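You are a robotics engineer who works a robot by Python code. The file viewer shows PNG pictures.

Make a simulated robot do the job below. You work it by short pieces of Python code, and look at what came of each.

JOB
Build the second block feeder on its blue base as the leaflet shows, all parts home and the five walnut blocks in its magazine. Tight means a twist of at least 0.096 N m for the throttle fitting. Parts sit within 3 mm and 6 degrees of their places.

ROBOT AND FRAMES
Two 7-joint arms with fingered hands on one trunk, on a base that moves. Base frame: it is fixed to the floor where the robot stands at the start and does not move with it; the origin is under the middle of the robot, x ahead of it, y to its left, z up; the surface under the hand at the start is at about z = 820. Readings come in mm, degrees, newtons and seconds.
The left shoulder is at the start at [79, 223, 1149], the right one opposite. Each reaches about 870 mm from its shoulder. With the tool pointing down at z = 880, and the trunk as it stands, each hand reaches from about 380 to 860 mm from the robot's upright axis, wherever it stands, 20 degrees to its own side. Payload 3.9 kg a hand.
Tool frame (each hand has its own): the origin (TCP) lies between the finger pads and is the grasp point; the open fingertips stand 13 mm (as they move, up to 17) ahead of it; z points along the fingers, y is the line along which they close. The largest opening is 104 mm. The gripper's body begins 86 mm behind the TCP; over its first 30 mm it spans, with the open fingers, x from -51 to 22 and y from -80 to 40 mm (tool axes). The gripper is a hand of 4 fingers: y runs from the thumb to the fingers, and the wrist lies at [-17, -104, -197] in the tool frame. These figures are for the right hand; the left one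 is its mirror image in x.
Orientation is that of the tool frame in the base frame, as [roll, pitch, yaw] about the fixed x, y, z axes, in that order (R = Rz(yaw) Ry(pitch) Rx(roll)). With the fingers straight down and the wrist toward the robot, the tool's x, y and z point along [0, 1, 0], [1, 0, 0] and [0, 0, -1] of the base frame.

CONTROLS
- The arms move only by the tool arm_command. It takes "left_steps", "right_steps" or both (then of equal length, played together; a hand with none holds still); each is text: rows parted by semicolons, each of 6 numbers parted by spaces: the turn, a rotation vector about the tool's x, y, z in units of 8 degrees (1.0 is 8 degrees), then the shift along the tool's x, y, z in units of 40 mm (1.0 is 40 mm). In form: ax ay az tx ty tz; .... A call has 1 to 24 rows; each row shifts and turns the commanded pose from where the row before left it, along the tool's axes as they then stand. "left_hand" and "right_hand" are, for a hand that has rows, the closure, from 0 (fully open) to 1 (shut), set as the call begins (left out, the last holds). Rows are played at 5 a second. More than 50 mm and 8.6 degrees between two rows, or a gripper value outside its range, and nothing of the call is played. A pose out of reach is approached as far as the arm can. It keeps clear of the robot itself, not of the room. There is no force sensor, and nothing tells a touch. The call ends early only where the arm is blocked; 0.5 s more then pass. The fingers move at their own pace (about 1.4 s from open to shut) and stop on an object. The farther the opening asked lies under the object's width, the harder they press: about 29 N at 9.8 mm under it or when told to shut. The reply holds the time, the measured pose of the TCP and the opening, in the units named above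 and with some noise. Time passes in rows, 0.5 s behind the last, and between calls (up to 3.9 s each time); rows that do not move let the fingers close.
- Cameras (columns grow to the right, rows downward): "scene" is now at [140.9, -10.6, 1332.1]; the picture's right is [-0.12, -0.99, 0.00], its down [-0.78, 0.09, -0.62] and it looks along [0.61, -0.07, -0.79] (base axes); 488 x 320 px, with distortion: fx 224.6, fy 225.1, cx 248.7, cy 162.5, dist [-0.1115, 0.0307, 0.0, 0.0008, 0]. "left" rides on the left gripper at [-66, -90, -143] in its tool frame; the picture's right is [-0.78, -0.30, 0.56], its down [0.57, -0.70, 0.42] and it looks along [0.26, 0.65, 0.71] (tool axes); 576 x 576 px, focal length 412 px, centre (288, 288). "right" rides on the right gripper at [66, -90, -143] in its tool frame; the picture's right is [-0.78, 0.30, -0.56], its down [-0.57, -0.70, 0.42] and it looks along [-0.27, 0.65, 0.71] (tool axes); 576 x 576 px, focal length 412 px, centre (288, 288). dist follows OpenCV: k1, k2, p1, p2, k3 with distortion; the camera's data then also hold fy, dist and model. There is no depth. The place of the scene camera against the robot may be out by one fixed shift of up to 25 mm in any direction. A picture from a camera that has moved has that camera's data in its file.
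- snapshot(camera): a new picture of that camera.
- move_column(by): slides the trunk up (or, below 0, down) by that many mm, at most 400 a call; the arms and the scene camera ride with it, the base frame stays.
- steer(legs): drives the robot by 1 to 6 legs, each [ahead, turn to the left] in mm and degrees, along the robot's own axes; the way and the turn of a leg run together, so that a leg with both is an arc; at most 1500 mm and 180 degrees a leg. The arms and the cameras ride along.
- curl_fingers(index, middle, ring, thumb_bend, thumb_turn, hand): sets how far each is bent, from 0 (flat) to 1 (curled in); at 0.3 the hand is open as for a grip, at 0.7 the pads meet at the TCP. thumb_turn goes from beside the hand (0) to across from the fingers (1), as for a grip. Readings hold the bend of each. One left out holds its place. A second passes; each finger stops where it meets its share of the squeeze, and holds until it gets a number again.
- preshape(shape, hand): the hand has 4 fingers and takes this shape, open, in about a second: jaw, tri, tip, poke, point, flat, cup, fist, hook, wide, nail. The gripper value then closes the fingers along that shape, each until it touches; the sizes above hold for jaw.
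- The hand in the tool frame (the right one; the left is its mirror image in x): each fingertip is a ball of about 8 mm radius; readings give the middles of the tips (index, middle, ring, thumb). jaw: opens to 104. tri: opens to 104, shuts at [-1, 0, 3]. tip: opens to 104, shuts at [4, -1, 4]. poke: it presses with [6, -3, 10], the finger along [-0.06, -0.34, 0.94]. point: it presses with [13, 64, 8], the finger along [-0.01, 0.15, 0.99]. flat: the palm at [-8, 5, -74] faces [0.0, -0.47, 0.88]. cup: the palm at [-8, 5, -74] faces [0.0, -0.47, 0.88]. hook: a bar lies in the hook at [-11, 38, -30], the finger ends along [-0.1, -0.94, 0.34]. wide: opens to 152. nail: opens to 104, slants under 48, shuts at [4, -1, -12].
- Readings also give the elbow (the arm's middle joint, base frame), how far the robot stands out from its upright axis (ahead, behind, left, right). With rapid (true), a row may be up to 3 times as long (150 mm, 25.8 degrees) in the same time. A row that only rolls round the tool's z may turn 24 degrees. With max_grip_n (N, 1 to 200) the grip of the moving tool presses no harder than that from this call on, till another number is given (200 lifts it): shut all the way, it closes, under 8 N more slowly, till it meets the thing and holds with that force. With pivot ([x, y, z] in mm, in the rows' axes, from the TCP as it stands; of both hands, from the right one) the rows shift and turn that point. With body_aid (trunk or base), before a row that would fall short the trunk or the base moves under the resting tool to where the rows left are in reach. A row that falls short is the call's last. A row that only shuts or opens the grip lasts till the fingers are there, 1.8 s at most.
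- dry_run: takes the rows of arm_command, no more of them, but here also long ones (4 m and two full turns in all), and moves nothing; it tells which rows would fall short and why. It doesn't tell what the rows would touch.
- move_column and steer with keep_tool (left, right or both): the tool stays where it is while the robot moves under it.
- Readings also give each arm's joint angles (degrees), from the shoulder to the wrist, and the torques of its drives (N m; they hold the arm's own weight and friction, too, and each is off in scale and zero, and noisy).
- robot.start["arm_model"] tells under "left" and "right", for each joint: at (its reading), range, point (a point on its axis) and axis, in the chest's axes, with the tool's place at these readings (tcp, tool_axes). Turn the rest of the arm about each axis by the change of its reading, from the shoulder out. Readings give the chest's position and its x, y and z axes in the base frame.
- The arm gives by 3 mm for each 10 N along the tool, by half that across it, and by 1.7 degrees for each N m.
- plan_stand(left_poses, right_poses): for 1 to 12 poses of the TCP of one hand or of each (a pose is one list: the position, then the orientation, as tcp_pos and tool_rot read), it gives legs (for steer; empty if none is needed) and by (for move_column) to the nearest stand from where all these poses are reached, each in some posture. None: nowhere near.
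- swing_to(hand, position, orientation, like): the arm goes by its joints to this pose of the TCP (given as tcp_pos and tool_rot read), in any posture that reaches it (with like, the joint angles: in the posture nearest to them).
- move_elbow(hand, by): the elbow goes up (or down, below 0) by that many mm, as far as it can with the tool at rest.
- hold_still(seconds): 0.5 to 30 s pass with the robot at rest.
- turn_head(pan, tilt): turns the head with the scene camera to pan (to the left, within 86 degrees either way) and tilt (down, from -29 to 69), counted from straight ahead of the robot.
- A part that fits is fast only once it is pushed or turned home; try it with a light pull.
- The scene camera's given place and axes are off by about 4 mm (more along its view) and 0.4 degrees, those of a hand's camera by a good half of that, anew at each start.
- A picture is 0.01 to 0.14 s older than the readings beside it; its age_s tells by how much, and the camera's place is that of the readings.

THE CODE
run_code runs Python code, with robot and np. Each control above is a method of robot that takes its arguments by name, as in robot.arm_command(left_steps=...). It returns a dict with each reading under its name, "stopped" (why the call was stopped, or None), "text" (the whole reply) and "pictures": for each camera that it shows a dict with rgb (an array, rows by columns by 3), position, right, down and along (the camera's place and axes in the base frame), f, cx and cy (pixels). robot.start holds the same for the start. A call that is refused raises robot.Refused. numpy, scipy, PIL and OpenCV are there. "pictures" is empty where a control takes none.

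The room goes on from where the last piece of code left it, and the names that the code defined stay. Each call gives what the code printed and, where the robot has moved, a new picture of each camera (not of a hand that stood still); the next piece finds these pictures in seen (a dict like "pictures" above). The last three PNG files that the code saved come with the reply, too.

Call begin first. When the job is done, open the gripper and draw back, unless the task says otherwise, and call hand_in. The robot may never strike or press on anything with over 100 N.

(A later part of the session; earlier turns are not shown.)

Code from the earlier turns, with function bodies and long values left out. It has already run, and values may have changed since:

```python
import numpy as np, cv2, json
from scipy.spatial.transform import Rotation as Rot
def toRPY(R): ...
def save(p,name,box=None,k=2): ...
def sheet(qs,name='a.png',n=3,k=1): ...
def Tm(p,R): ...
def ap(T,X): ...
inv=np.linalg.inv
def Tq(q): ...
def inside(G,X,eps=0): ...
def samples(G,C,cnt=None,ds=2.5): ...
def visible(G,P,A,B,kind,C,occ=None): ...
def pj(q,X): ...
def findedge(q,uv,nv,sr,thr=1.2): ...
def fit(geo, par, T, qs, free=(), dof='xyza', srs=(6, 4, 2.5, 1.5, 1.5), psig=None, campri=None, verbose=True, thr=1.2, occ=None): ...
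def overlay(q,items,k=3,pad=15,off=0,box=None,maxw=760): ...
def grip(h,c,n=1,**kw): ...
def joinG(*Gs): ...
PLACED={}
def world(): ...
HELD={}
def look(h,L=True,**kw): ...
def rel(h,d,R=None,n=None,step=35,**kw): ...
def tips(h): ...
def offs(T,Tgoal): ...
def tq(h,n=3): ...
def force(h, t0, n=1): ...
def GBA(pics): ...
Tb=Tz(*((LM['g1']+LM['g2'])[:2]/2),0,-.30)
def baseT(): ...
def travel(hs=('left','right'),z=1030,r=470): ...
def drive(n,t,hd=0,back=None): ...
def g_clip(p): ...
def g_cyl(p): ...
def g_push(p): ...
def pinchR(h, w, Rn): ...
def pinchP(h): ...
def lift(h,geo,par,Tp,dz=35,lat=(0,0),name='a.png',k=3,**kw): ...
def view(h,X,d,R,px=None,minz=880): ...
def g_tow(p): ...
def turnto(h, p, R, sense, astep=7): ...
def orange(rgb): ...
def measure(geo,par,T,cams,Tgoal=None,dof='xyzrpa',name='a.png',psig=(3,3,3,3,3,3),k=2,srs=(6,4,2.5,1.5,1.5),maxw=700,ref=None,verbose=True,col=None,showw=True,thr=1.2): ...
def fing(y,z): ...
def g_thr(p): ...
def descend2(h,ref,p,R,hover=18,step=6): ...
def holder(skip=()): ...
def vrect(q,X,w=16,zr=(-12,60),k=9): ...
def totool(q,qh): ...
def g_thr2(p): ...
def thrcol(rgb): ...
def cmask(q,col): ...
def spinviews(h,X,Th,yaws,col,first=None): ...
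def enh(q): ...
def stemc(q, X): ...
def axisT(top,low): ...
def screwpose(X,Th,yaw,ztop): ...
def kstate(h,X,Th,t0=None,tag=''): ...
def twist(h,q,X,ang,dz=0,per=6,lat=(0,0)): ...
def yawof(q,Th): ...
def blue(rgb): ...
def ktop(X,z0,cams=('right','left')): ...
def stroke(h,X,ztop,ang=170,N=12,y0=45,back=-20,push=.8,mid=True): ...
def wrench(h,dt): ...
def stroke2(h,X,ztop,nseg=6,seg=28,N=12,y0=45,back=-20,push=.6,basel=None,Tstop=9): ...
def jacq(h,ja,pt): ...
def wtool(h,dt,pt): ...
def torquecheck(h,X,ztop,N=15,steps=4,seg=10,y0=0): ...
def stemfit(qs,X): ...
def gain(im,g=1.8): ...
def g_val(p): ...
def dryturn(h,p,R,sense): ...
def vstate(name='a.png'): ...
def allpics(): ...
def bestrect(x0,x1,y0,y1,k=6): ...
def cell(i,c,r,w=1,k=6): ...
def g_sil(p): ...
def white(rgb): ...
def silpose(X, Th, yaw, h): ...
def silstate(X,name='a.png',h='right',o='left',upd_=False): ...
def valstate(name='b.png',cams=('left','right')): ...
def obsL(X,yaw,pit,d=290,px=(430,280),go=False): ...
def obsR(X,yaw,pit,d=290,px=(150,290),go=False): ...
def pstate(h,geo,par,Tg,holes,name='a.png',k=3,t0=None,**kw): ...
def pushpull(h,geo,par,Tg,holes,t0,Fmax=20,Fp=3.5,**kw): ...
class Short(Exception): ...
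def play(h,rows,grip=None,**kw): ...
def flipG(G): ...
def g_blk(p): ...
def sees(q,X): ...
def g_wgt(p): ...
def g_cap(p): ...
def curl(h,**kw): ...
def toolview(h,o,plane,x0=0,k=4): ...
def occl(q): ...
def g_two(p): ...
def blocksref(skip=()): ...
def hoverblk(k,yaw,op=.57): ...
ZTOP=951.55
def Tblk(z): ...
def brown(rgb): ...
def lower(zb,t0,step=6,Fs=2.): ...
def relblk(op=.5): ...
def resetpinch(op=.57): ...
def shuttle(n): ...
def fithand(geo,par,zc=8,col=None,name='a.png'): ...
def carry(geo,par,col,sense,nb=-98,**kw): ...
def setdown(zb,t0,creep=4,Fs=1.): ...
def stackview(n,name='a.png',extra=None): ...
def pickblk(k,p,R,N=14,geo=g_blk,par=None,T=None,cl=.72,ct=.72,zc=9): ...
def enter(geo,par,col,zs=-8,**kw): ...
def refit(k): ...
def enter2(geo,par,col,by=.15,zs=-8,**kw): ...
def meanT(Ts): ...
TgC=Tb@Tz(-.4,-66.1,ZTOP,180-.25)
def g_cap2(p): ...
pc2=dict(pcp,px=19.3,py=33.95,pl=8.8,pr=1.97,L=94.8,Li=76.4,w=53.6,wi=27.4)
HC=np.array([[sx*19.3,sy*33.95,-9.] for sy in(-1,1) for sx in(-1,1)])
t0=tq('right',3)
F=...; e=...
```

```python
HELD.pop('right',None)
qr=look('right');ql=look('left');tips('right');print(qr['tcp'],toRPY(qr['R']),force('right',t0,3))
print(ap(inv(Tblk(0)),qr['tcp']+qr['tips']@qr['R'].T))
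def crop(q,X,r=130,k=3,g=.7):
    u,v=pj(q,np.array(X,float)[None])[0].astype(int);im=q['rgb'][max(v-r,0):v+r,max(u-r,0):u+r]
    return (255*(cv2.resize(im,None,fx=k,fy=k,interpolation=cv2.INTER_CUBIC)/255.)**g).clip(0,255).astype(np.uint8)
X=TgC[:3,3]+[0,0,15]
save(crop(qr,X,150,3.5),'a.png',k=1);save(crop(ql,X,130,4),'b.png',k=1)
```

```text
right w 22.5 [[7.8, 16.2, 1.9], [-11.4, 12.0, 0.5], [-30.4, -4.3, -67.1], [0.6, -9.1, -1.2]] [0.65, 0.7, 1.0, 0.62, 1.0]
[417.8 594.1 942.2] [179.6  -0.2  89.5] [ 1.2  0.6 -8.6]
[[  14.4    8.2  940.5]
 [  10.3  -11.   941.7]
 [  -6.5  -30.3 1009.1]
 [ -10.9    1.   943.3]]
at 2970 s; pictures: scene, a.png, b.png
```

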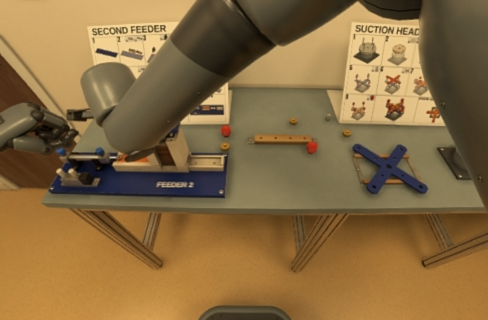

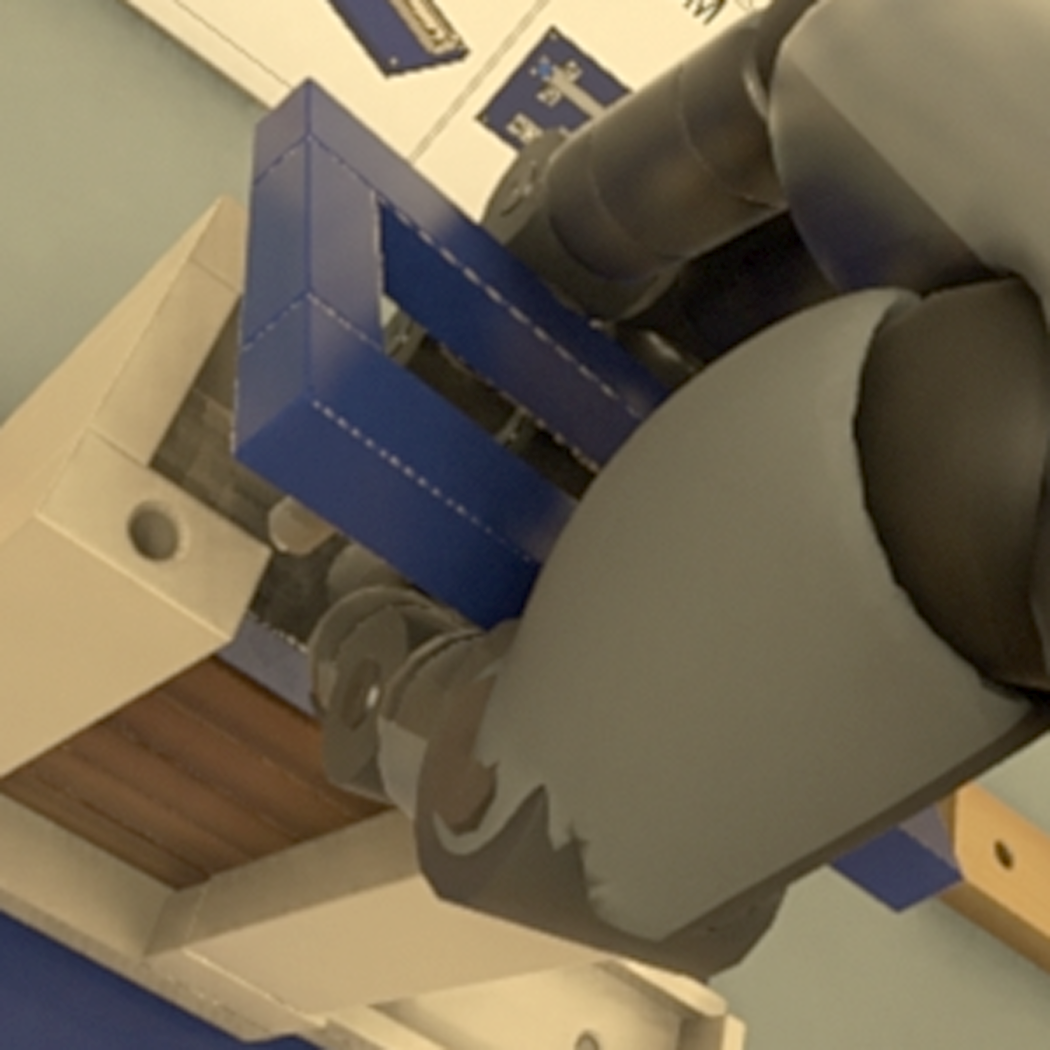

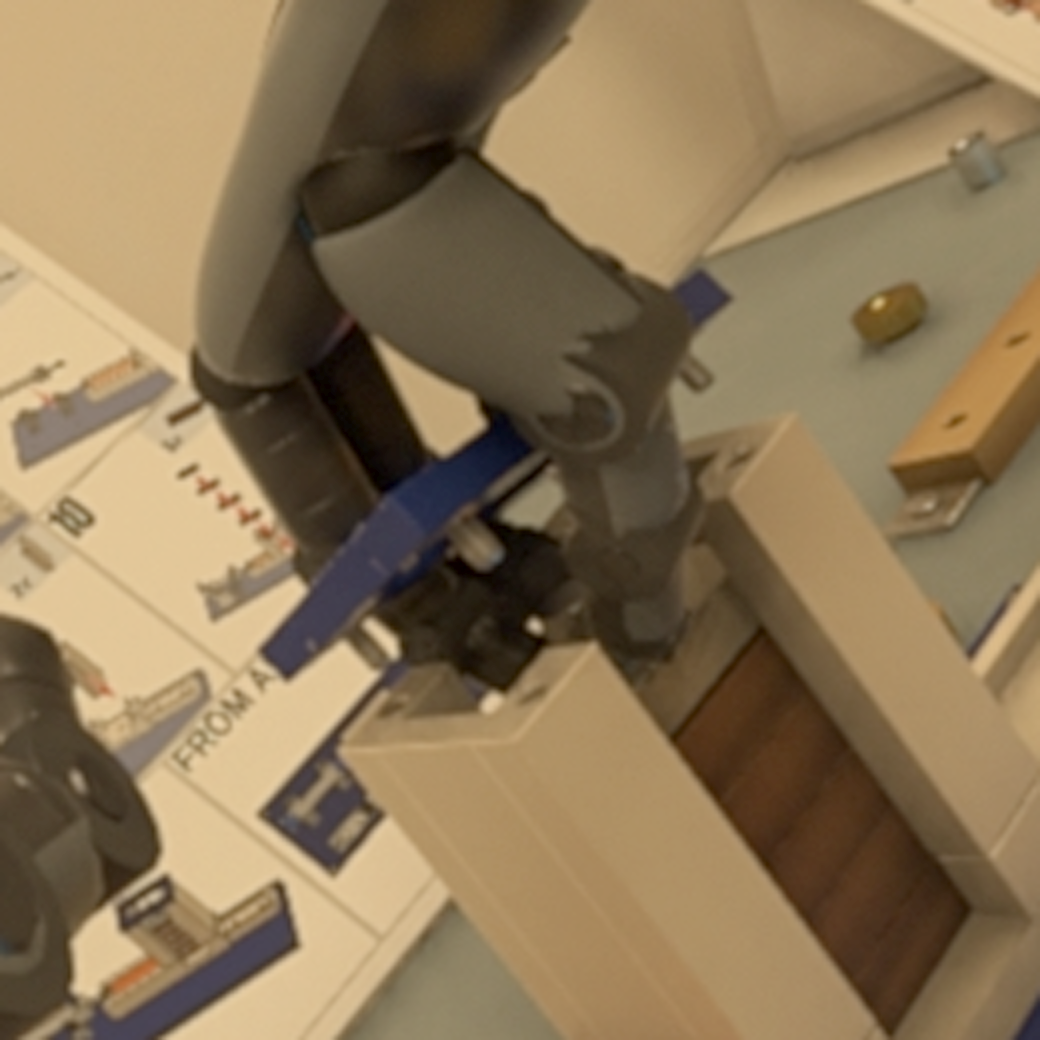

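```python
from scipy.optimize import least_squares
def unc(q,X,r,k,pts):
    u,v=pj(q,np.array(X,float)[None])[0].astype(int);return (np.array(pts,float)+.5)/k-.5+[u-r,v-r]
w_,L_,h_=26.8,47.4,7.9
Pr=np.array([[w_,L_,h_],[-w_,L_,h_],[w_,L_,0],[-w_,L_,0],[-w_,-L_,h_],[-w_,-L_,0]])
Ur=unc(qr,X,150,3.5,[[308,78],[312,400],[256,125],[235,457],[962,880],[898,910]])
Ul=unc(ql,X,130,4,[[260,652],[388,497],[282,678],[418,535],[708,270],[732,297]])
def mk(x): return Tblk(ZTOP)@Tm(x[:3],Rot.from_rotvec(np.radians(x[3:])).as_matrix())
f=lambda x:np.r_[(pj(qr,ap(mk(x),Pr))-Ur).ravel(),(pj(ql,ap(mk(x),Pr))-Ul).ravel()]
s=least_squares(f,[0,0,20,0,30,0]);print(s.x,s.fun.round(1))
Tn,_=fit(g_cap2,pc2,mk(s.x),[qr,ql],dof='xyzrpa',psig=[1,1,1,2,2,2],campri=.2,srs=(2.5,1.5,1.5))
print(offs(Tn,Tblk(ZTOP)));print('pegs',ap(inv(Tblk(ZTOP))@Tn,HC));print('edges',ap(inv(Tblk(ZTOP))@Tn,Pr))
print('in hand',ap(inv(Tq(qr))@Tn,Pr))
sheet([overlay(q,[(g_cap2(pc2),Tn),(joinG(PLACED['towA'],PLACED['towB'],PLACED['wgt']),Tb)],k=4,maxw=760) for q in (qr,ql)],'a.png',n=2)
```

```text
[-0.4 -1.4 21.5  8.9 21.7  7.9] [-0.  -0.3 -1.  -0.7  0.3 -0.1  0.8 -0.6 -0.4 -0.1 -0.2  0.6 -0.7 -0.4  1.  -0.5  1.   1.   2.2 -0.9 -1.4 -0.6  0.4  0.1]
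fit n [87, 172] inl 0.58 med 0.41 pos [418.93, 592.54, 973.2] rpy [10.82, 20.47, 9.47] sd [0.23, 0.2, 0.2, 0.11, 0.12, 0.13] {} off 0.1
(array([-0.6, -1.2, 21.7]), array([ 8.9, 21.3,  8. ]))
pegs [[-18.2 -36.4  14.2]
 [ 17.4 -30.1   0.7]
 [-25.4  30.   26.1]
 [ 10.2  36.3  12.6]]
edges [[ 22.   48.6  27.9]
 [-27.5  39.9  46.6]
 [ 19.   49.6  20.6]
 [-30.4  40.9  39.4]
 [-17.4 -52.9  30. ]
 [-20.3 -51.9  22.7]]
in hand [[ 48.3  24.  -36.9]
 [ 39.7 -25.3 -56. ]
 [ 49.3  21.1 -29.6]
 [ 40.7 -28.3 -48.8]
 [-53.1 -15.4 -39.6]
 [-52.2 -18.4 -32.4]]
at 2970 s; pictures: a.png
```

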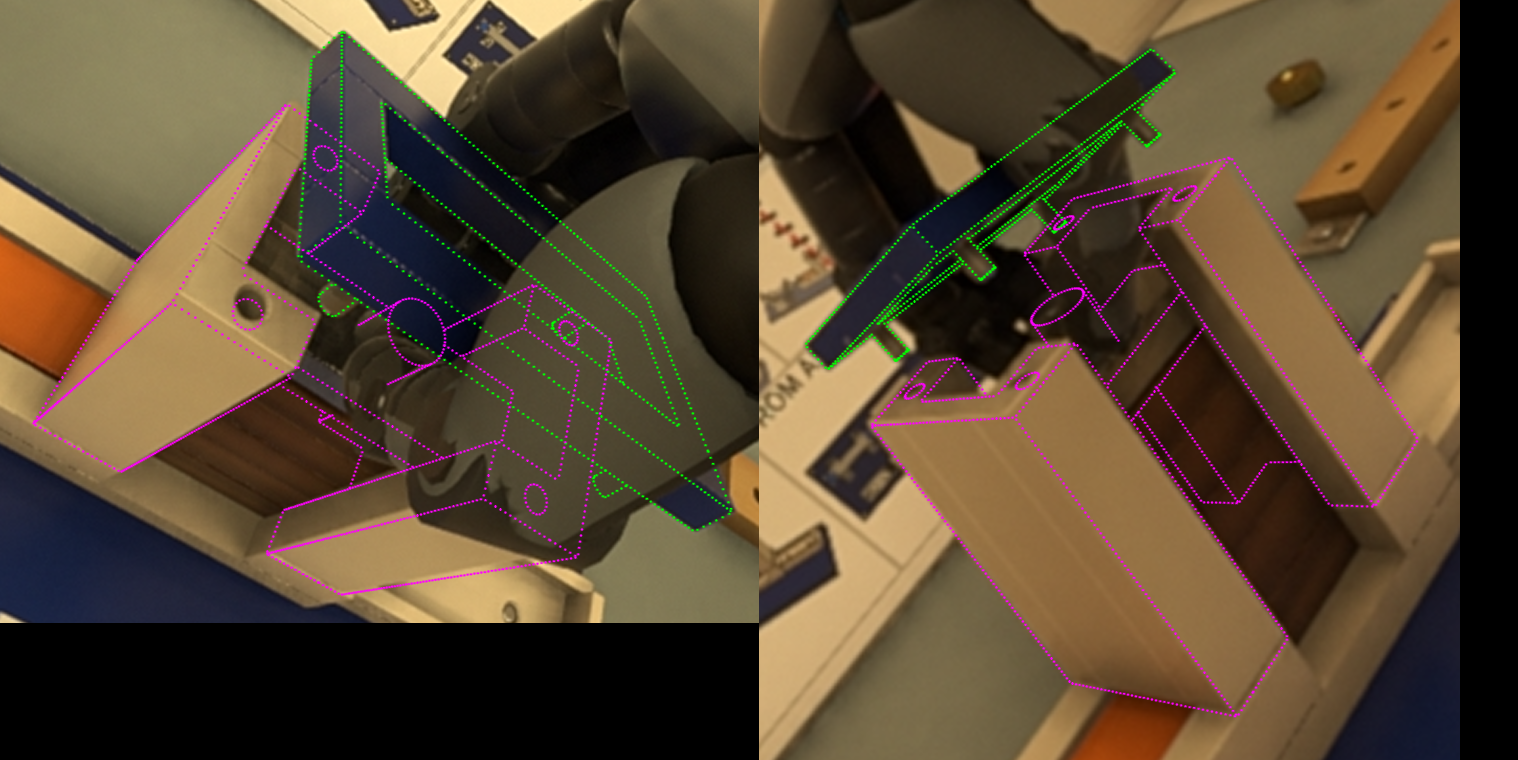

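```python
def track(T,name=None,show=True):
    qr=look('right');ql=look('left')
    Tn,_=fit(g_cap2,pc2,T,[qr,ql],dof='xyzrpa',psig=[4,4,6,6,8,6],campri=.2,srs=(8,6,4,2.5,1.5,1.5),occ=lambda X:inside(world(),ap(inv(Tb),X),.3))
    print('cap',*offs(Tn,Tblk(ZTOP)),'pegs',ap(inv(Tblk(ZTOP))@Tn,HC).round(1).tolist(),'tcp',qr['tcp'].round(1))
    if name: sheet([overlay(q,[(g_cap2(pc2),Tn),(joinG(PLACED['towA'],PLACED['towB']),Tb)],k=4,maxw=760) for q in (qr,ql)],name,n=2)
    return Tn
rel('right',[0,0,4.],step=2);print(force('right',t0,2));tips('right')
Tn=track(Tn,'a.png')
grip('right',.84,n=3,max_grip_n=8);tips('right');print(force('right',t0,2))
Tn=track(Tn,'b.png')
```

```text
[-0.7  0.5 -4.1]
right w 21.3 [[8.0, 14.1, 1.9], [-11.2, 11.4, -0.1], [-29.3, -4.3, -65.2], [0.4, -9.4, -1.2]] [0.67, 0.7, 1.0, 0.63, 1.0]
fit n [44, 164] inl 0.67 med 0.35 pos [413.88, 597.16, 977.33] rpy [13.13, 22.52, 10.34] sd [0.3, 0.23, 0.25, 0.1, 0.16, 0.16] {} off 0.1
cap [-5.7  3.4 25.8] [10.8 23.6  8.1] pegs [[-23.6, -31.6, 17.9], [11.4, -24.9, 3.2], [-30.3, 34.4, 32.2], [4.7, 41.2, 17.4]] tcp [418.  593.7 943.7]
right w 21.7 [[8.2, 17.7, 3.1], [-11.3, 14.4, 2.0], [-29.3, -4.3, -65.2], [-1.4, -17.4, 1.4]] [0.63, 0.67, 1.0, 0.62, 1.0]
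[-0.1  0.6 -4.3]
fit n [29, 161] inl 0.49 med 0.63 pos [414.04, 597.45, 976.69] rpy [11.67, 21.85, 9.28] sd [0.27, 0.24, 0.25, 0.12, 0.16, 0.21] {} off 0.0
cap [-5.6  3.7 25.1] [ 9.6 22.7  7.4] pegs [[-23.6, -31.3, 17.8], [11.7, -25.2, 3.4], [-29.9, 35.1, 30.5], [5.4, 41.2, 16.2]] tcp [417.6 593.5 943.7]
at 2973 s; pictures: scene, a.png, b.png
```

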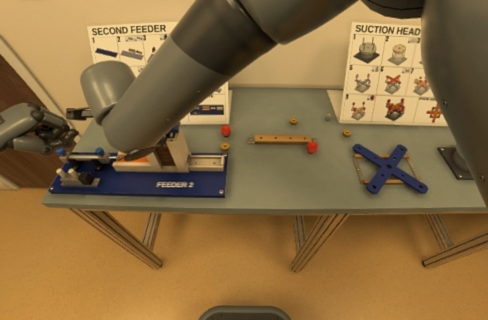

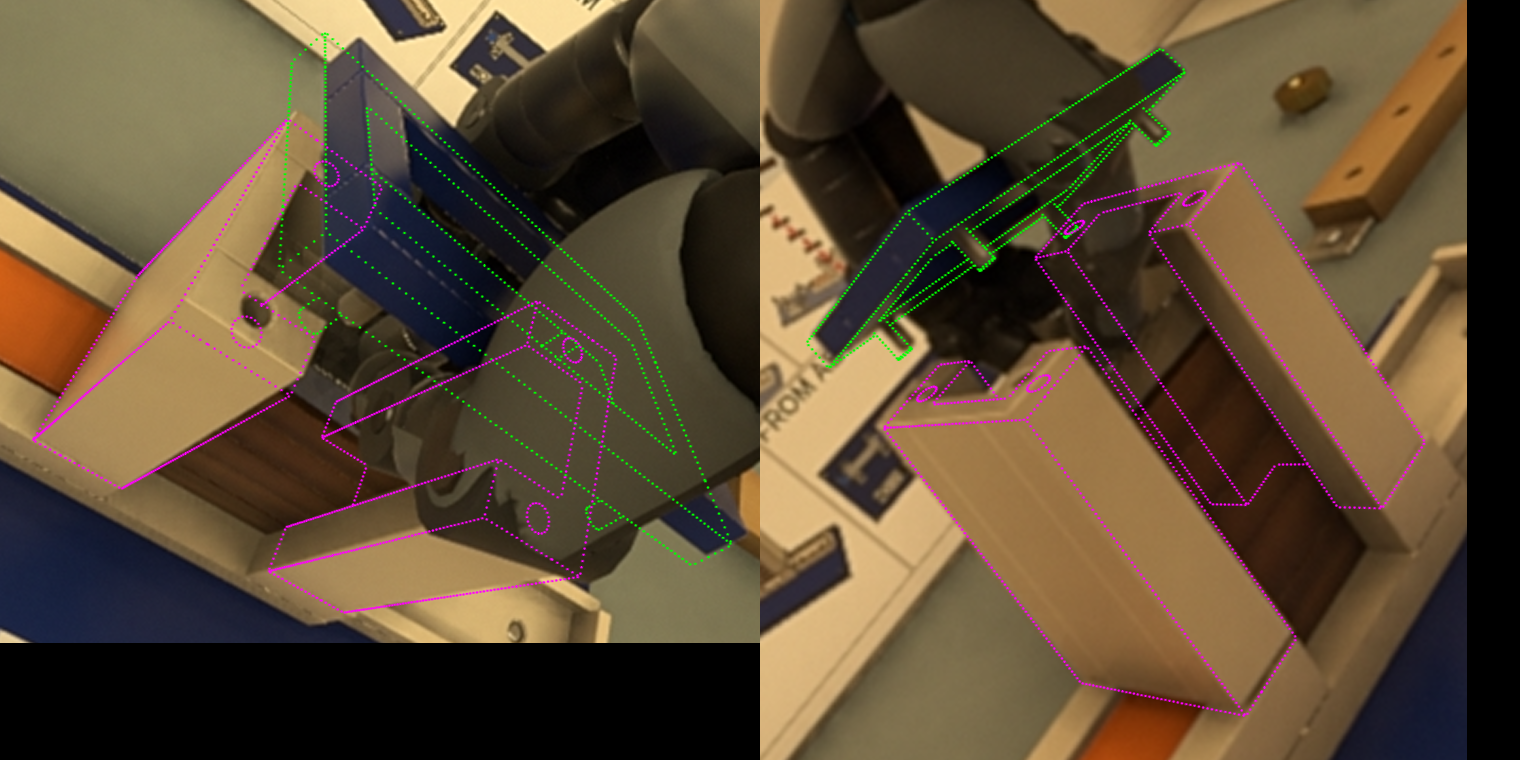

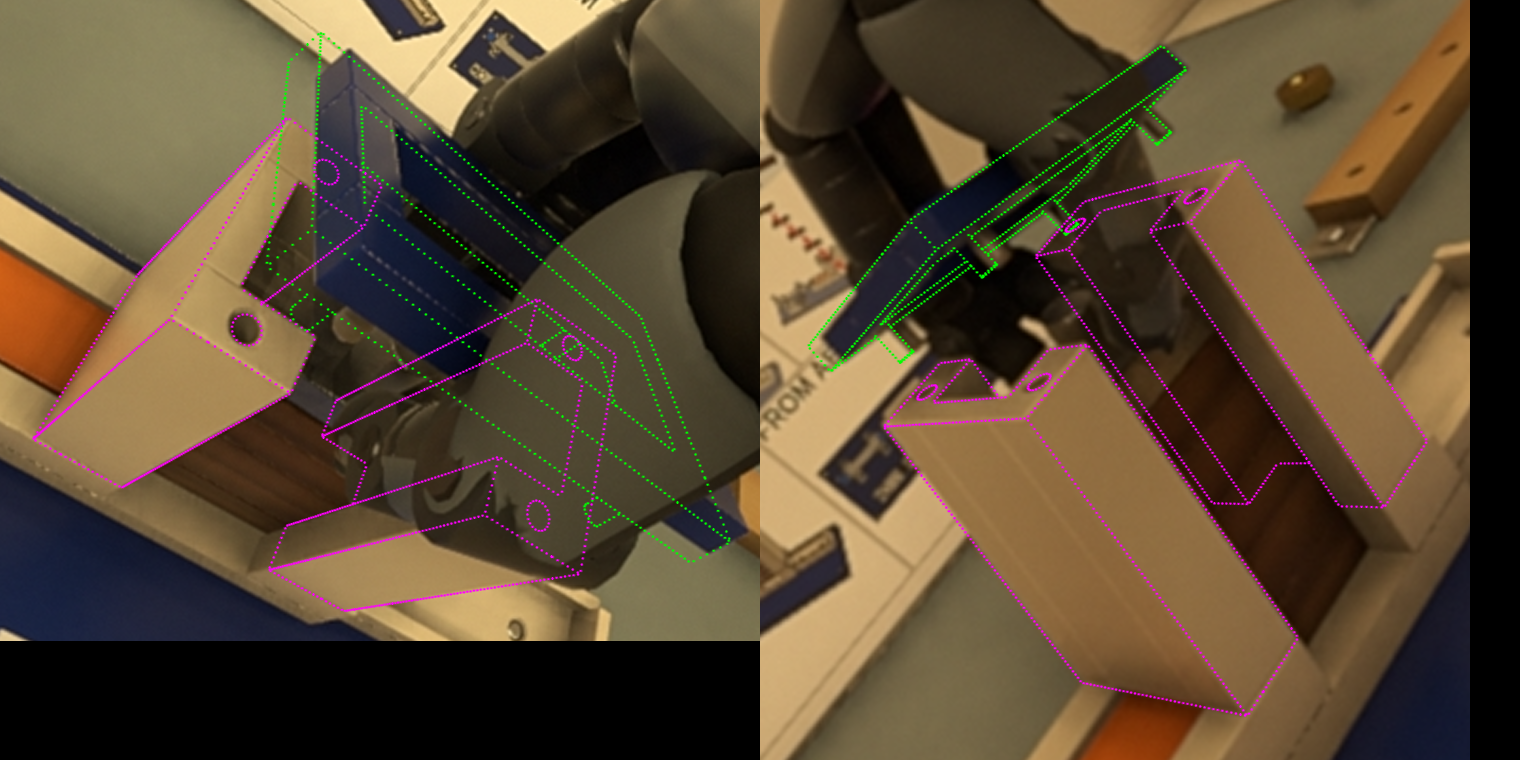

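```python
def blue(im):
    im=im.astype(float);return (im[...,2]>im[...,0]*.95)&(im[...,2]>im[...,1]*.98)&(im[...,2]>14)
def escore(q,T,G):
    C=ap(inv(T),q['position']);P,D,A,B,kind,cnt=samples(G,C);ok=visible(G,P,A,B,kind,C,None);W=ap(T,P);uv=pj(q,W);d=pj(q,W+.1*D@T[:3,:3].T)-uv;ln=np.linalg.norm(d,axis=1)
    ok&=(uv>4).all(1)&(uv<571).all(1)&(ln>.03);ok&=q['mask'][np.clip(uv[:,1],0,575).astype(int),np.clip(uv[:,0],0,575).astype(int)]>0
    idx=np.where(ok)[0];nv=(np.c_[d[:,1],-d[:,0]]/ln[:,None])[idx];f,g,mag=findedge(q,uv[idx],nv,1.5,1.2)
    return float((g&(abs(f)<.7)).sum())
def track(T,name=None,n=14,sp=4.,sa=4.):
    qr=look('right');ql=look('left');rng=np.random.default_rng(1);best=None
    for q in (qr,ql): q['mask']=q['mask']*(cv2.dilate(blue(q['rgb']).astype(np.uint8),np.ones((9,9),np.uint8))>0)
    for i in range(n):
        T0=T.copy() if best is None or i%2 else best[1].copy()
        if i: T0[:3,3]+=rng.normal(0,sp,3);T0[:3,:3]=Rot.from_rotvec(np.radians(rng.normal(0,sa,3))).as_matrix()@T0[:3,:3]
        Tn,_=fit(g_cap,pc2,T0,[qr,ql],dof='xyzrpa',psig=[8,8,8,10,10,10],srs=(10,7,4,2.5,1.5),verbose=False)
        sc=sum(escore(q,Tn,g_cap(pc2)) for q in (qr,ql))
        if best is None or sc>best[0]: best=(sc,Tn)
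    Tn=best[1]
    print('score',best[0],'cap',*offs(Tn,Tblk(ZTOP)),'pegs',ap(inv(Tblk(ZTOP))@Tn,HC).round(1).tolist(),'tcp',qr['tcp'].round(1))
    if name: sheet([(255*(np.array(overlay(q,[(g_cap2(pc2),Tn),(joinG(PLACED['towA'],PLACED['towB']),Tb)],k=4,maxw=760))/255.)**.75).astype(np.uint8) for q in (qr,ql)],name,n=2)
    return Tn
Tn[:3,3]+=[5,-6,-3]
import time;t_=time.time();Tn=track(Tn,'a.png');print(time.time()-t_)
```

```text
score 120.0 cap [-1.5 -2.7 23. ] [ 9.6 22.8  9.2] pegs [[-18.4, -38.2, 15.4], [16.7, -30.9, 1.1], [-26.8, 27.9, 28.6], [8.3, 35.2, 14.2]] tcp [417.6 593.5 943.7]
10.07159161567688
at 2973 s; pictures: a.png
```

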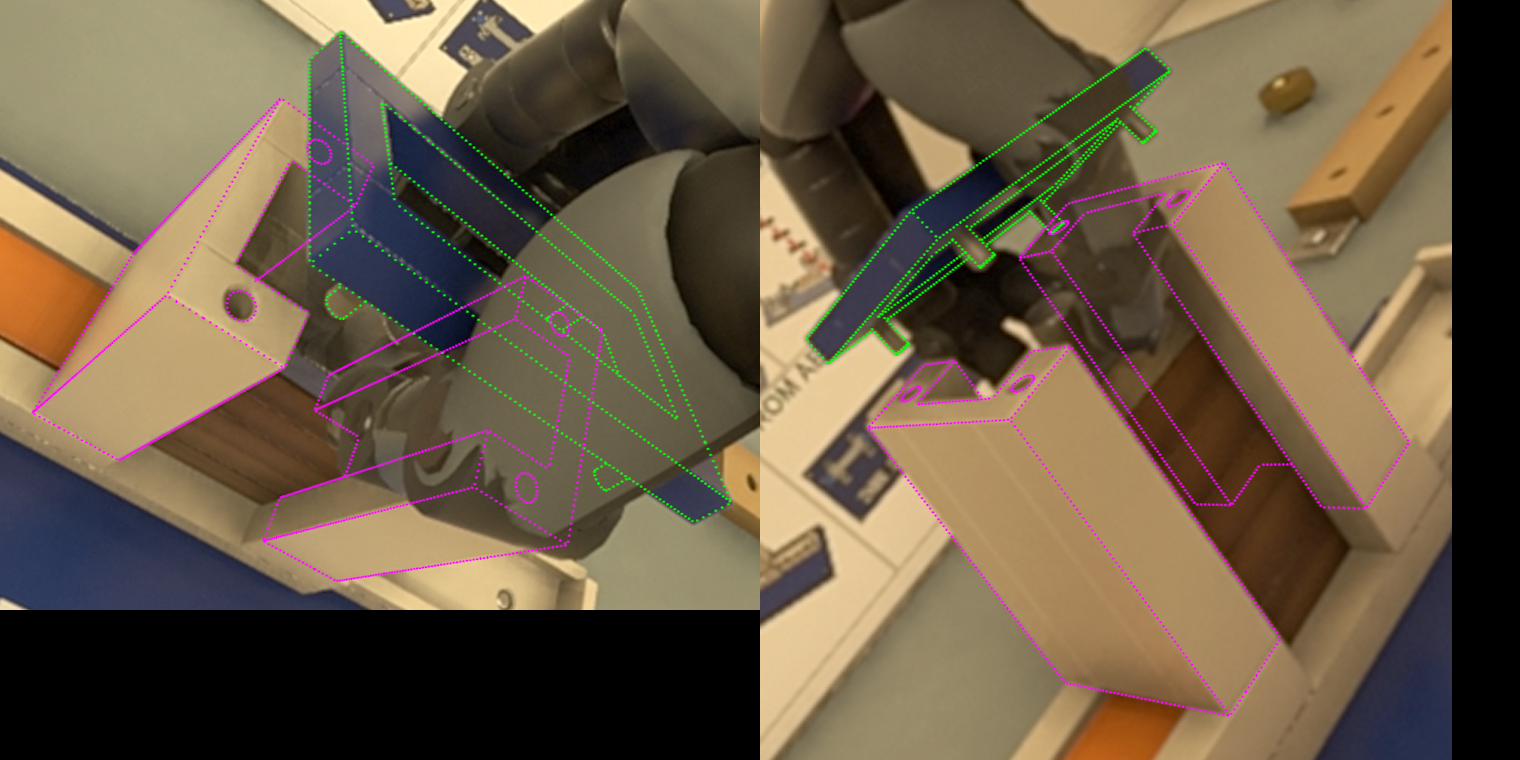

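```python
rel('right',[0,0,2.5],step=2);print(force('right',t0,2))
grip('right',.77,n=3);tips('right');print(force('right',t0,2))
Tn=track(Tn,'a.png',n=8,sp=2.5,sa=3)
grip('right',.70,n=3);tips('right');print(force('right',t0,2))
Tn=track(Tn,'b.png',n=10,sp=3,sa=4)
```

```text
[-0.6  0.2 -2. ]
right w 24.0 [[8.8, 19.3, 3.9], [-10.6, 15.4, 1.9], [-29.7, -4.4, -65.9], [-1.0, -17.6, 2.0]] [0.61, 0.66, 1.0, 0.6, 1.0]
[-0.1  0.3 -1.5]
score 135.0 cap [-1.1 -2.2 23.4] [11.3 22.9  8.5] pegs [[-18.7, -37.2, 14.9], [16.4, -30.2, 0.6], [-25.8, 28.6, 29.8], [9.3, 35.7, 15.5]] tcp [417.8 593.7 944.3]
right w 30.4 [[8.8, 22.2, 2.5], [-11.0, 17.7, 1.5], [-30.1, -3.8, -64.3], [0.0, -22.3, 2.0]] [0.59, 0.63, 1.0, 0.58, 1.0]
[-0.1 -0.4  0.2]
score 101.0 cap [ -0.4 -10.8  16.8] [ 6.9 21.2  8.2] pegs [[-17.6, -46.4, 10.3], [18.0, -40.2, -3.2], [-25.5, 20.3, 20.1], [10.1, 26.5, 6.5]] tcp [417.9 593.8 943.8]
at 2977 s; pictures: scene, right, a.png, b.png
```

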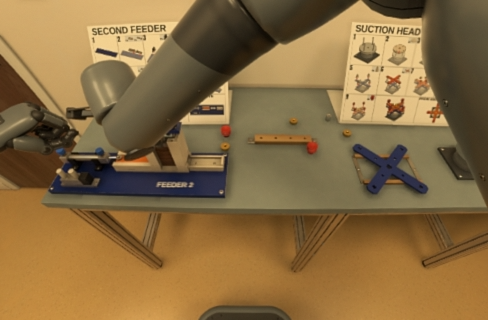

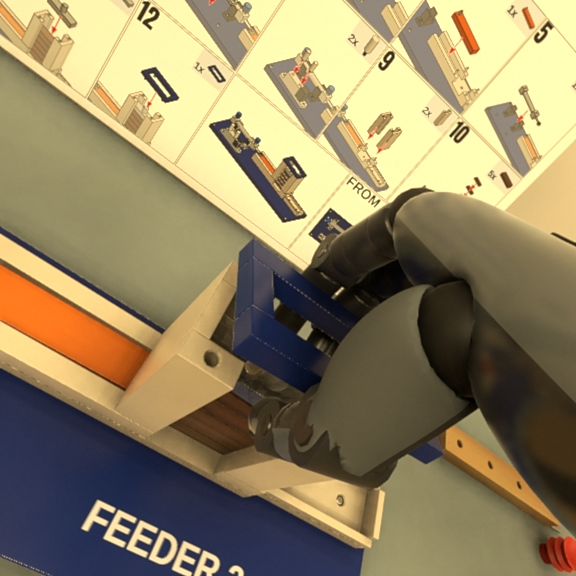

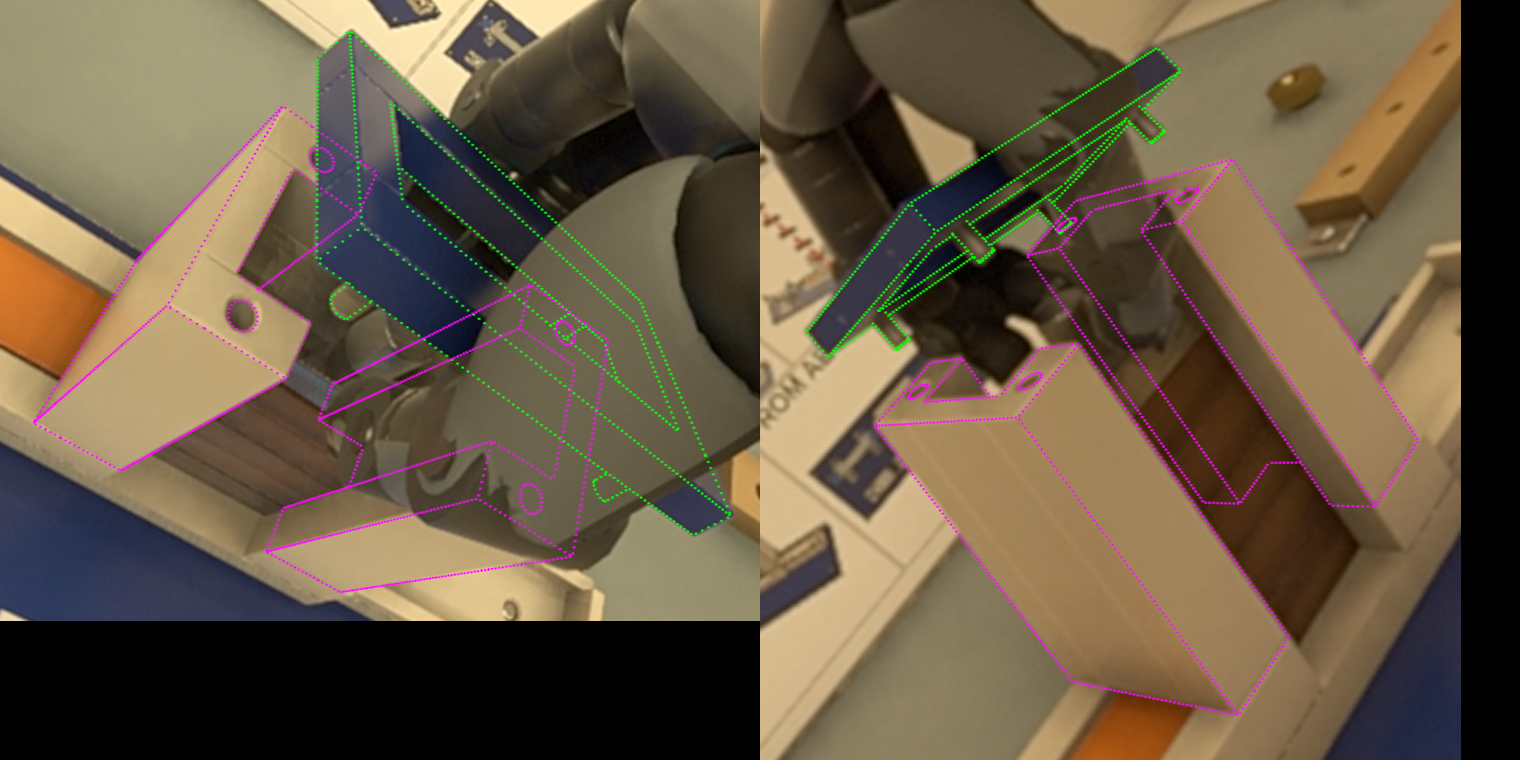

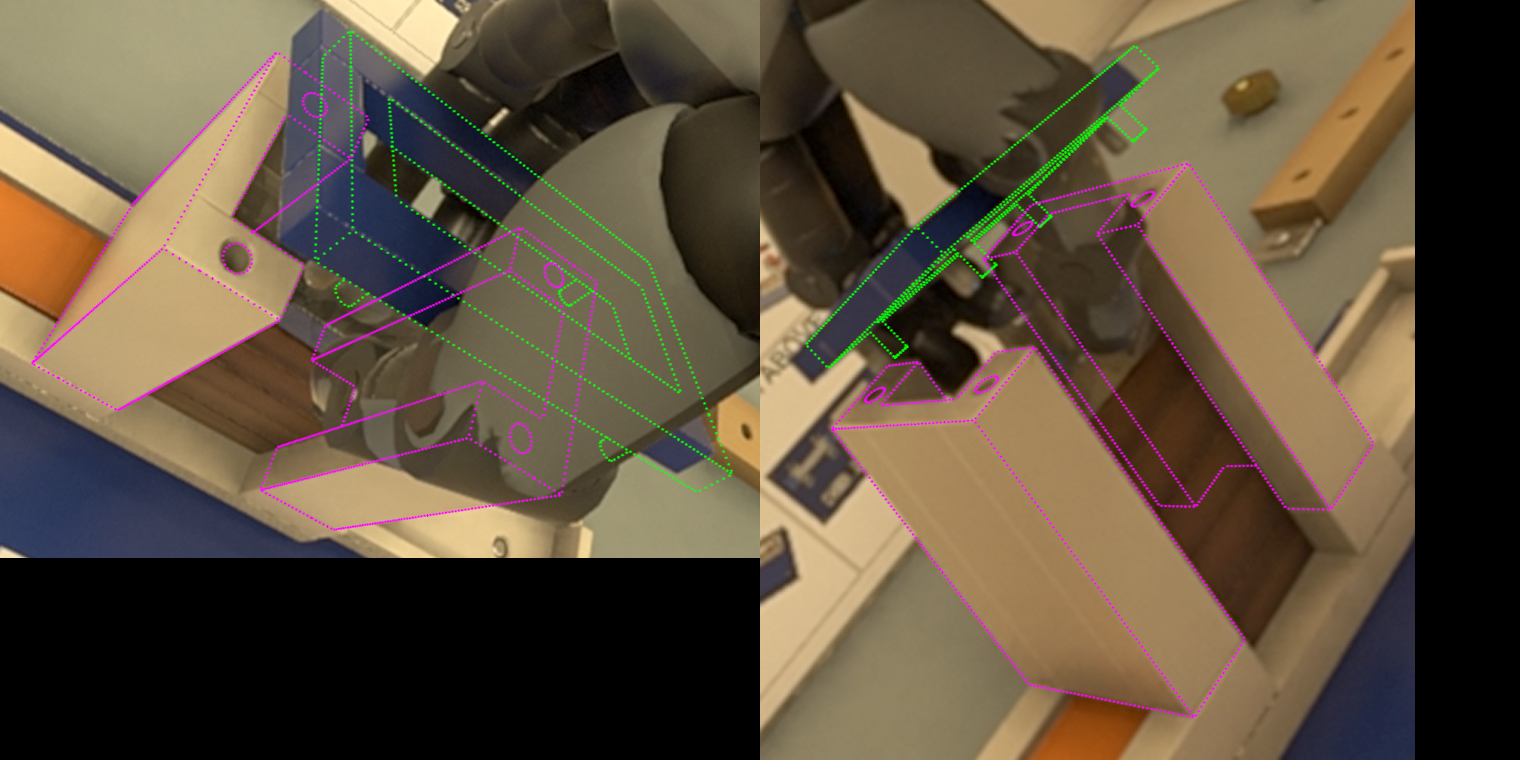

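```python
Tn[:3,3]+=[0,8,1];Tn=track(Tn,'a.png',n=6,sp=2,sa=3)
grip('right',.64,n=3);tips('right');print(force('right',t0,2))
Tn=track(Tn,'b.png',n=12,sp=3,sa=4)
```

```text
score 149.0 cap [-0.9 -3.9 17.5] [ 6.8 21.4  9. ] pegs [[-17.5, -39.7, 11.1], [18.0, -33.0, -2.5], [-26.4, 26.8, 20.9], [9.1, 33.6, 7.3]] tcp [417.9 593.8 943.8]
right w 38.4 [[9.5, 26.5, 3.3], [-10.8, 26.5, 3.5], [-29.5, -7.6, -55.1], [-0.7, -26.3, 3.4]] [0.56, 0.56, 0.95, 0.55, 1.0]
[ 0.  -0.2 -0.4]
score 90.0 cap [ 1.  -0.2 12.9] [ 4.3 21.8  4.6] pegs [[-18.1, -35.2, 8.6], [17.6, -31.7, -5.6], [-22.4, 32.3, 14.6], [13.3, 35.8, 0.4]] tcp [417.8 593.9 943.9]
at 2979 s; pictures: scene, right, a.png, b.png
```

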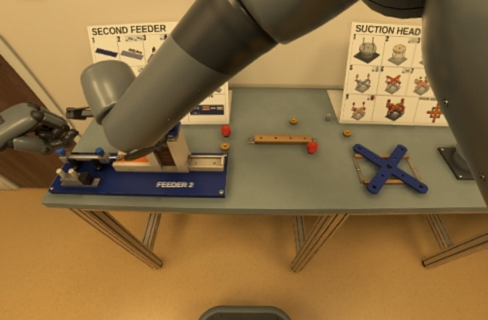

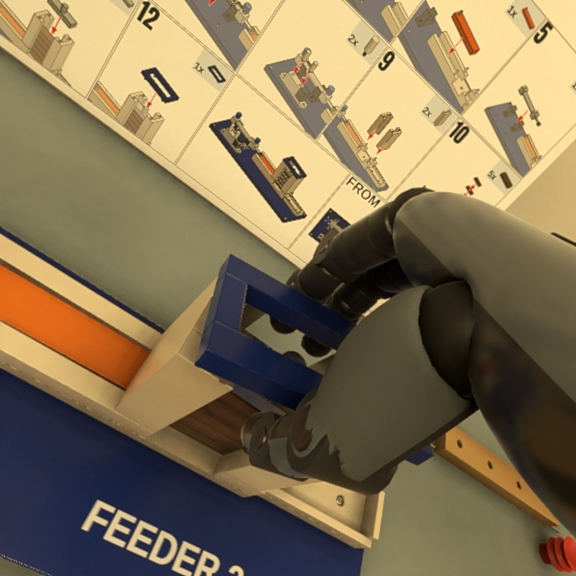

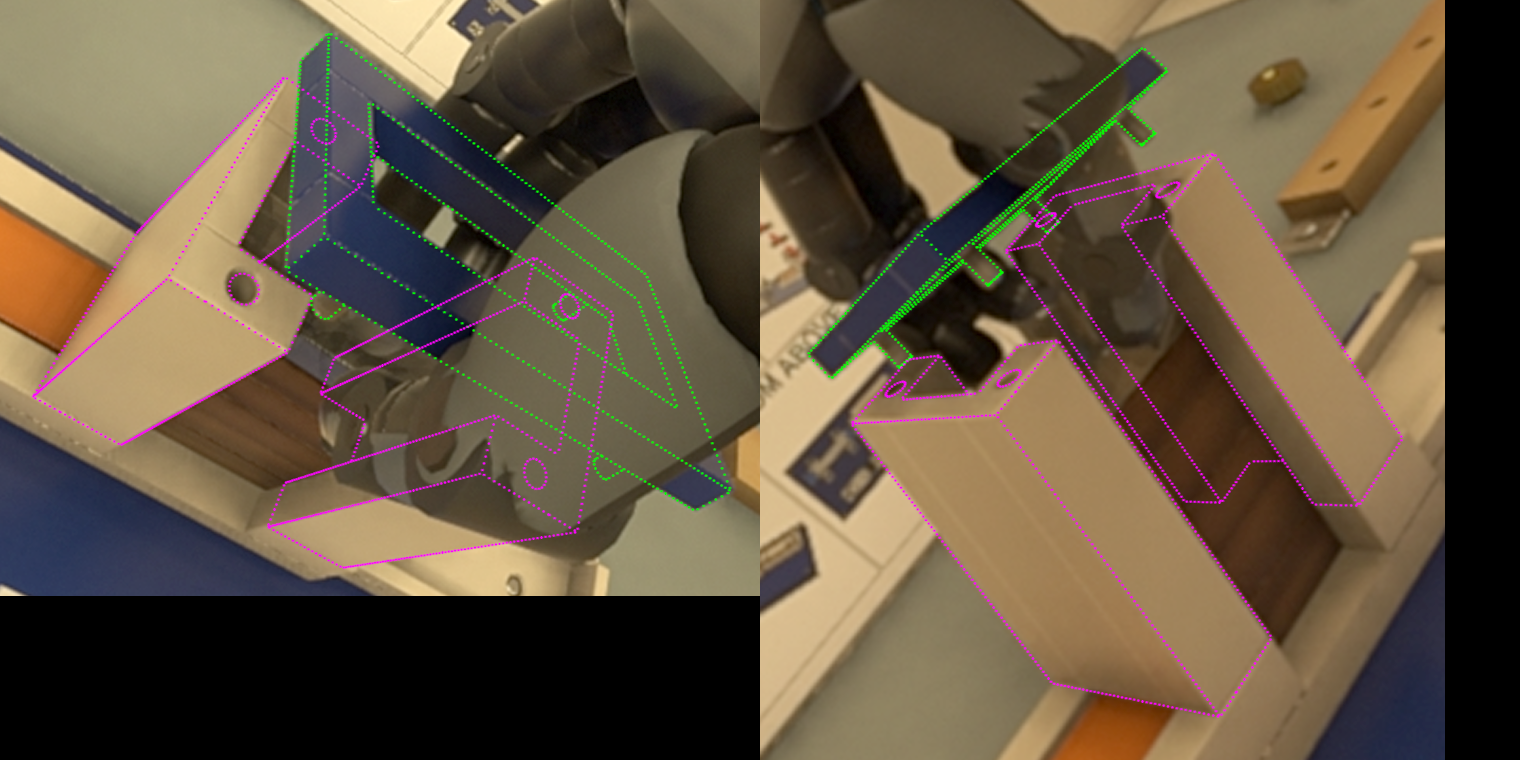

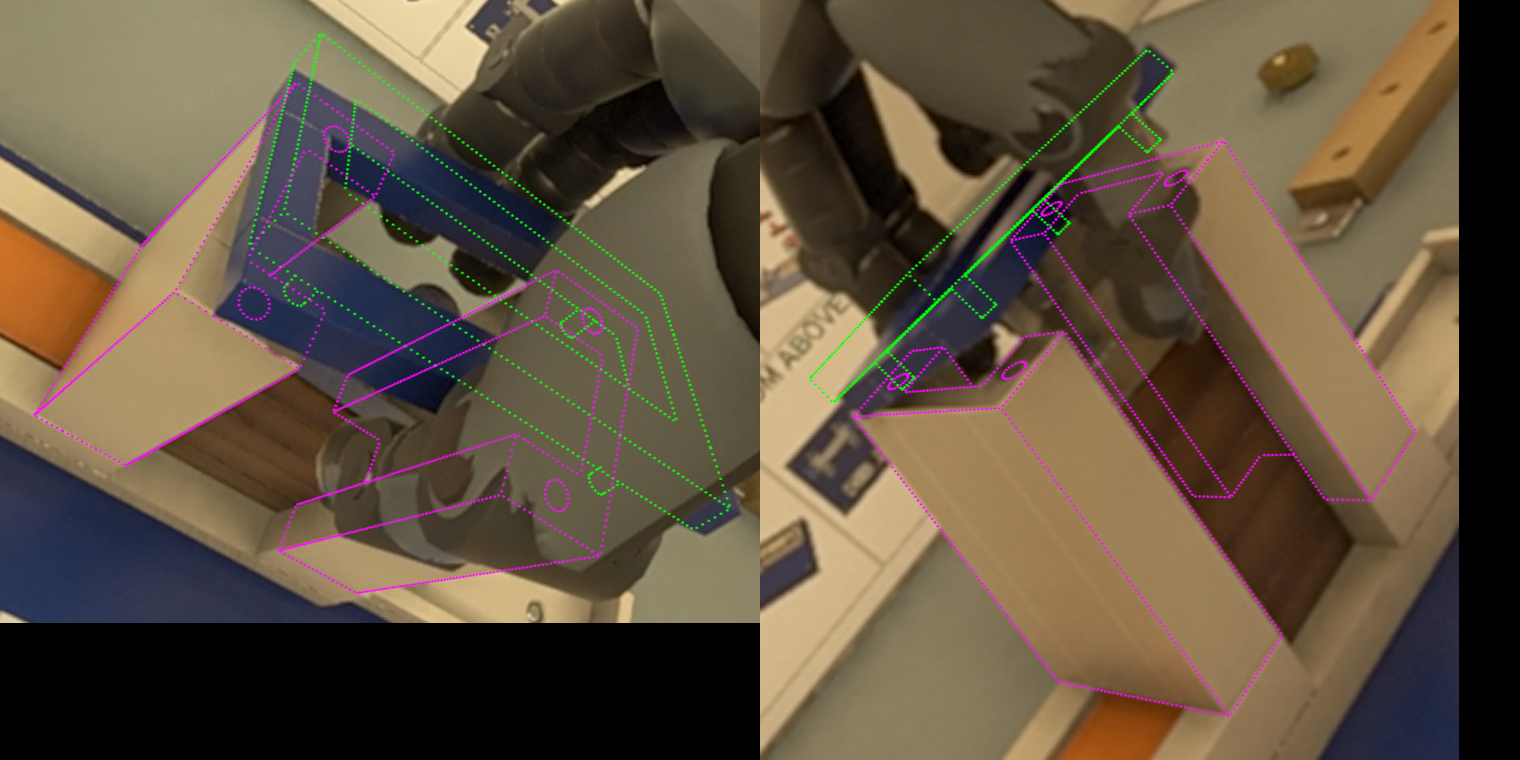

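```python
Tn=mk(np.array([-2,-2.5,9,-3,12,7]));Tn=track(Tn,'a.png',n=14,sp=2.5,sa=4)
```

```text
score 174.0 cap [-1.9 -1.5 10.3] [-2.2 17.5  7.2] pegs [[-18.5, -37.9, 8.2], [18.0, -33.4, -3.5], [-27.2, 29.4, 6.9], [9.3, 34.0, -4.8]] tcp [417.8 593.9 943.9]
at 2979 s; pictures: a.png
```

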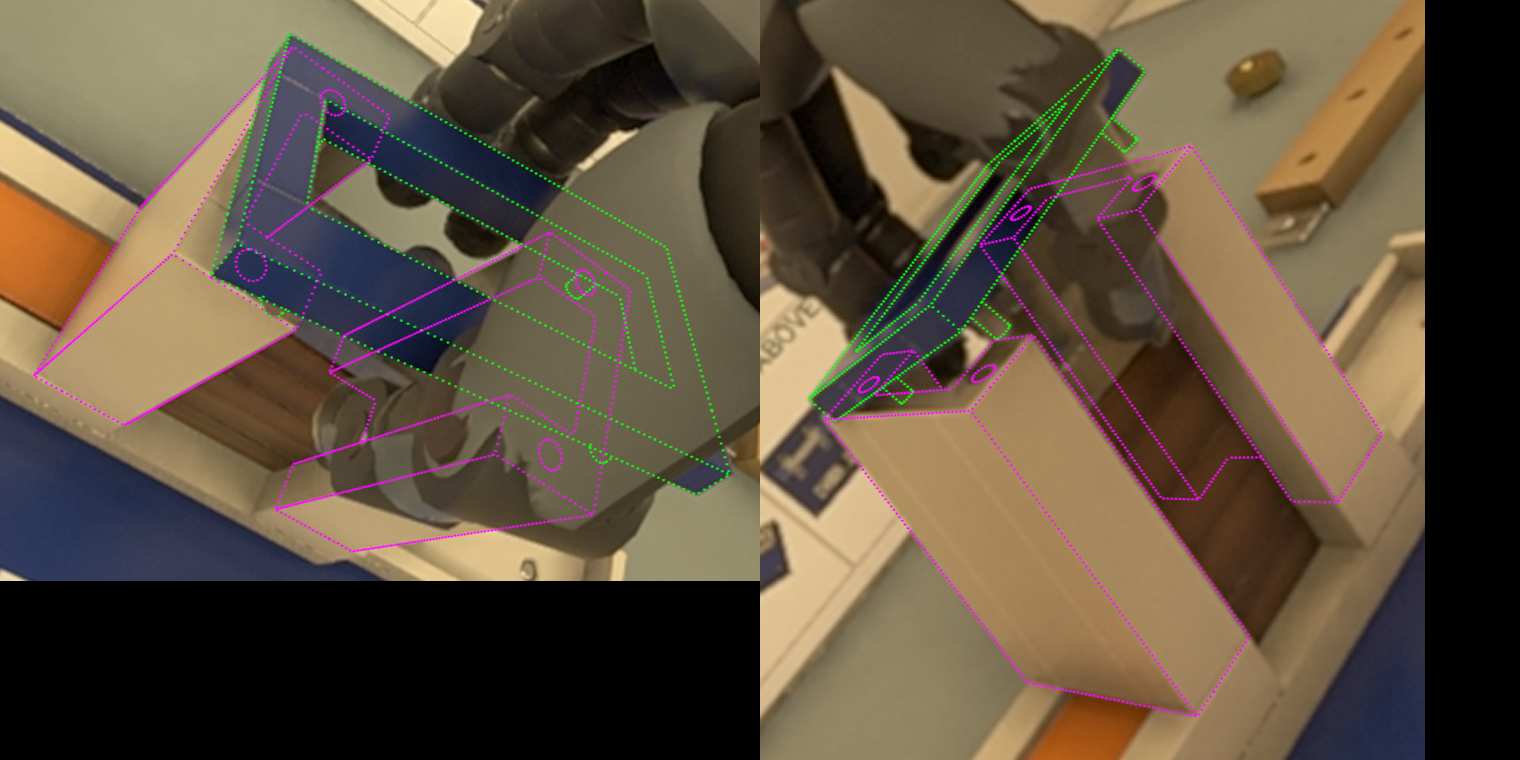

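```python
for c in (.58,.52,.45,.36,.27):
    grip('right',c,n=3);tips('right')
print(force('right',t0,2))
Tn=track(Tn,'a.png',n=14,sp=2.5,sa=4)
```

```text
right w 43.4 [[8.4, 28.9, 3.4], [-11.4, 28.9, 3.9], [-29.5, -7.6, -55.1], [-1.1, -31.4, 3.3]] [0.54, 0.53, 0.95, 0.54, 1.0]
right w 48.5 [[10.5, 31.5, 3.8], [-10.4, 32.1, 4.2], [-29.5, -7.6, -55.1], [-1.5, -33.7, 3.5]] [0.52, 0.51, 0.95, 0.52, 1.0]
right w 54.4 [[10.1, 35.1, 3.7], [-11.1, 35.8, 4.2], [-29.5, -7.6, -55.1], [-0.1, -36.8, 3.3]] [0.49, 0.48, 0.95, 0.5, 1.0]
right w 63.3 [[10.1, 40.2, 4.1], [-11.4, 40.3, 4.0], [-29.5, -7.6, -55.1], [-0.3, -41.1, 3.0]] [0.45, 0.45, 0.95, 0.47, 0.99]
right w 72.7 [[11.0, 45.3, 4.0], [-10.9, 45.6, 3.8], [-29.5, -7.6, -55.1], [-0.4, -45.3, 3.0]] [0.41, 0.41, 0.95, 0.43, 0.99]
[-0.2 -0.3 -0.4]
score 129.0 cap [-11.2  -2.5   8.8] [-2.3 15.5  5.9] pegs [[-28.5, -38.6, 6.2], [8.5, -34.9, -4.2], [-35.7, 28.9, 4.5], [1.2, 32.6, -5.9]] tcp [417.8 593.9 943.9]
at 2985 s; pictures: scene, right, a.png
```

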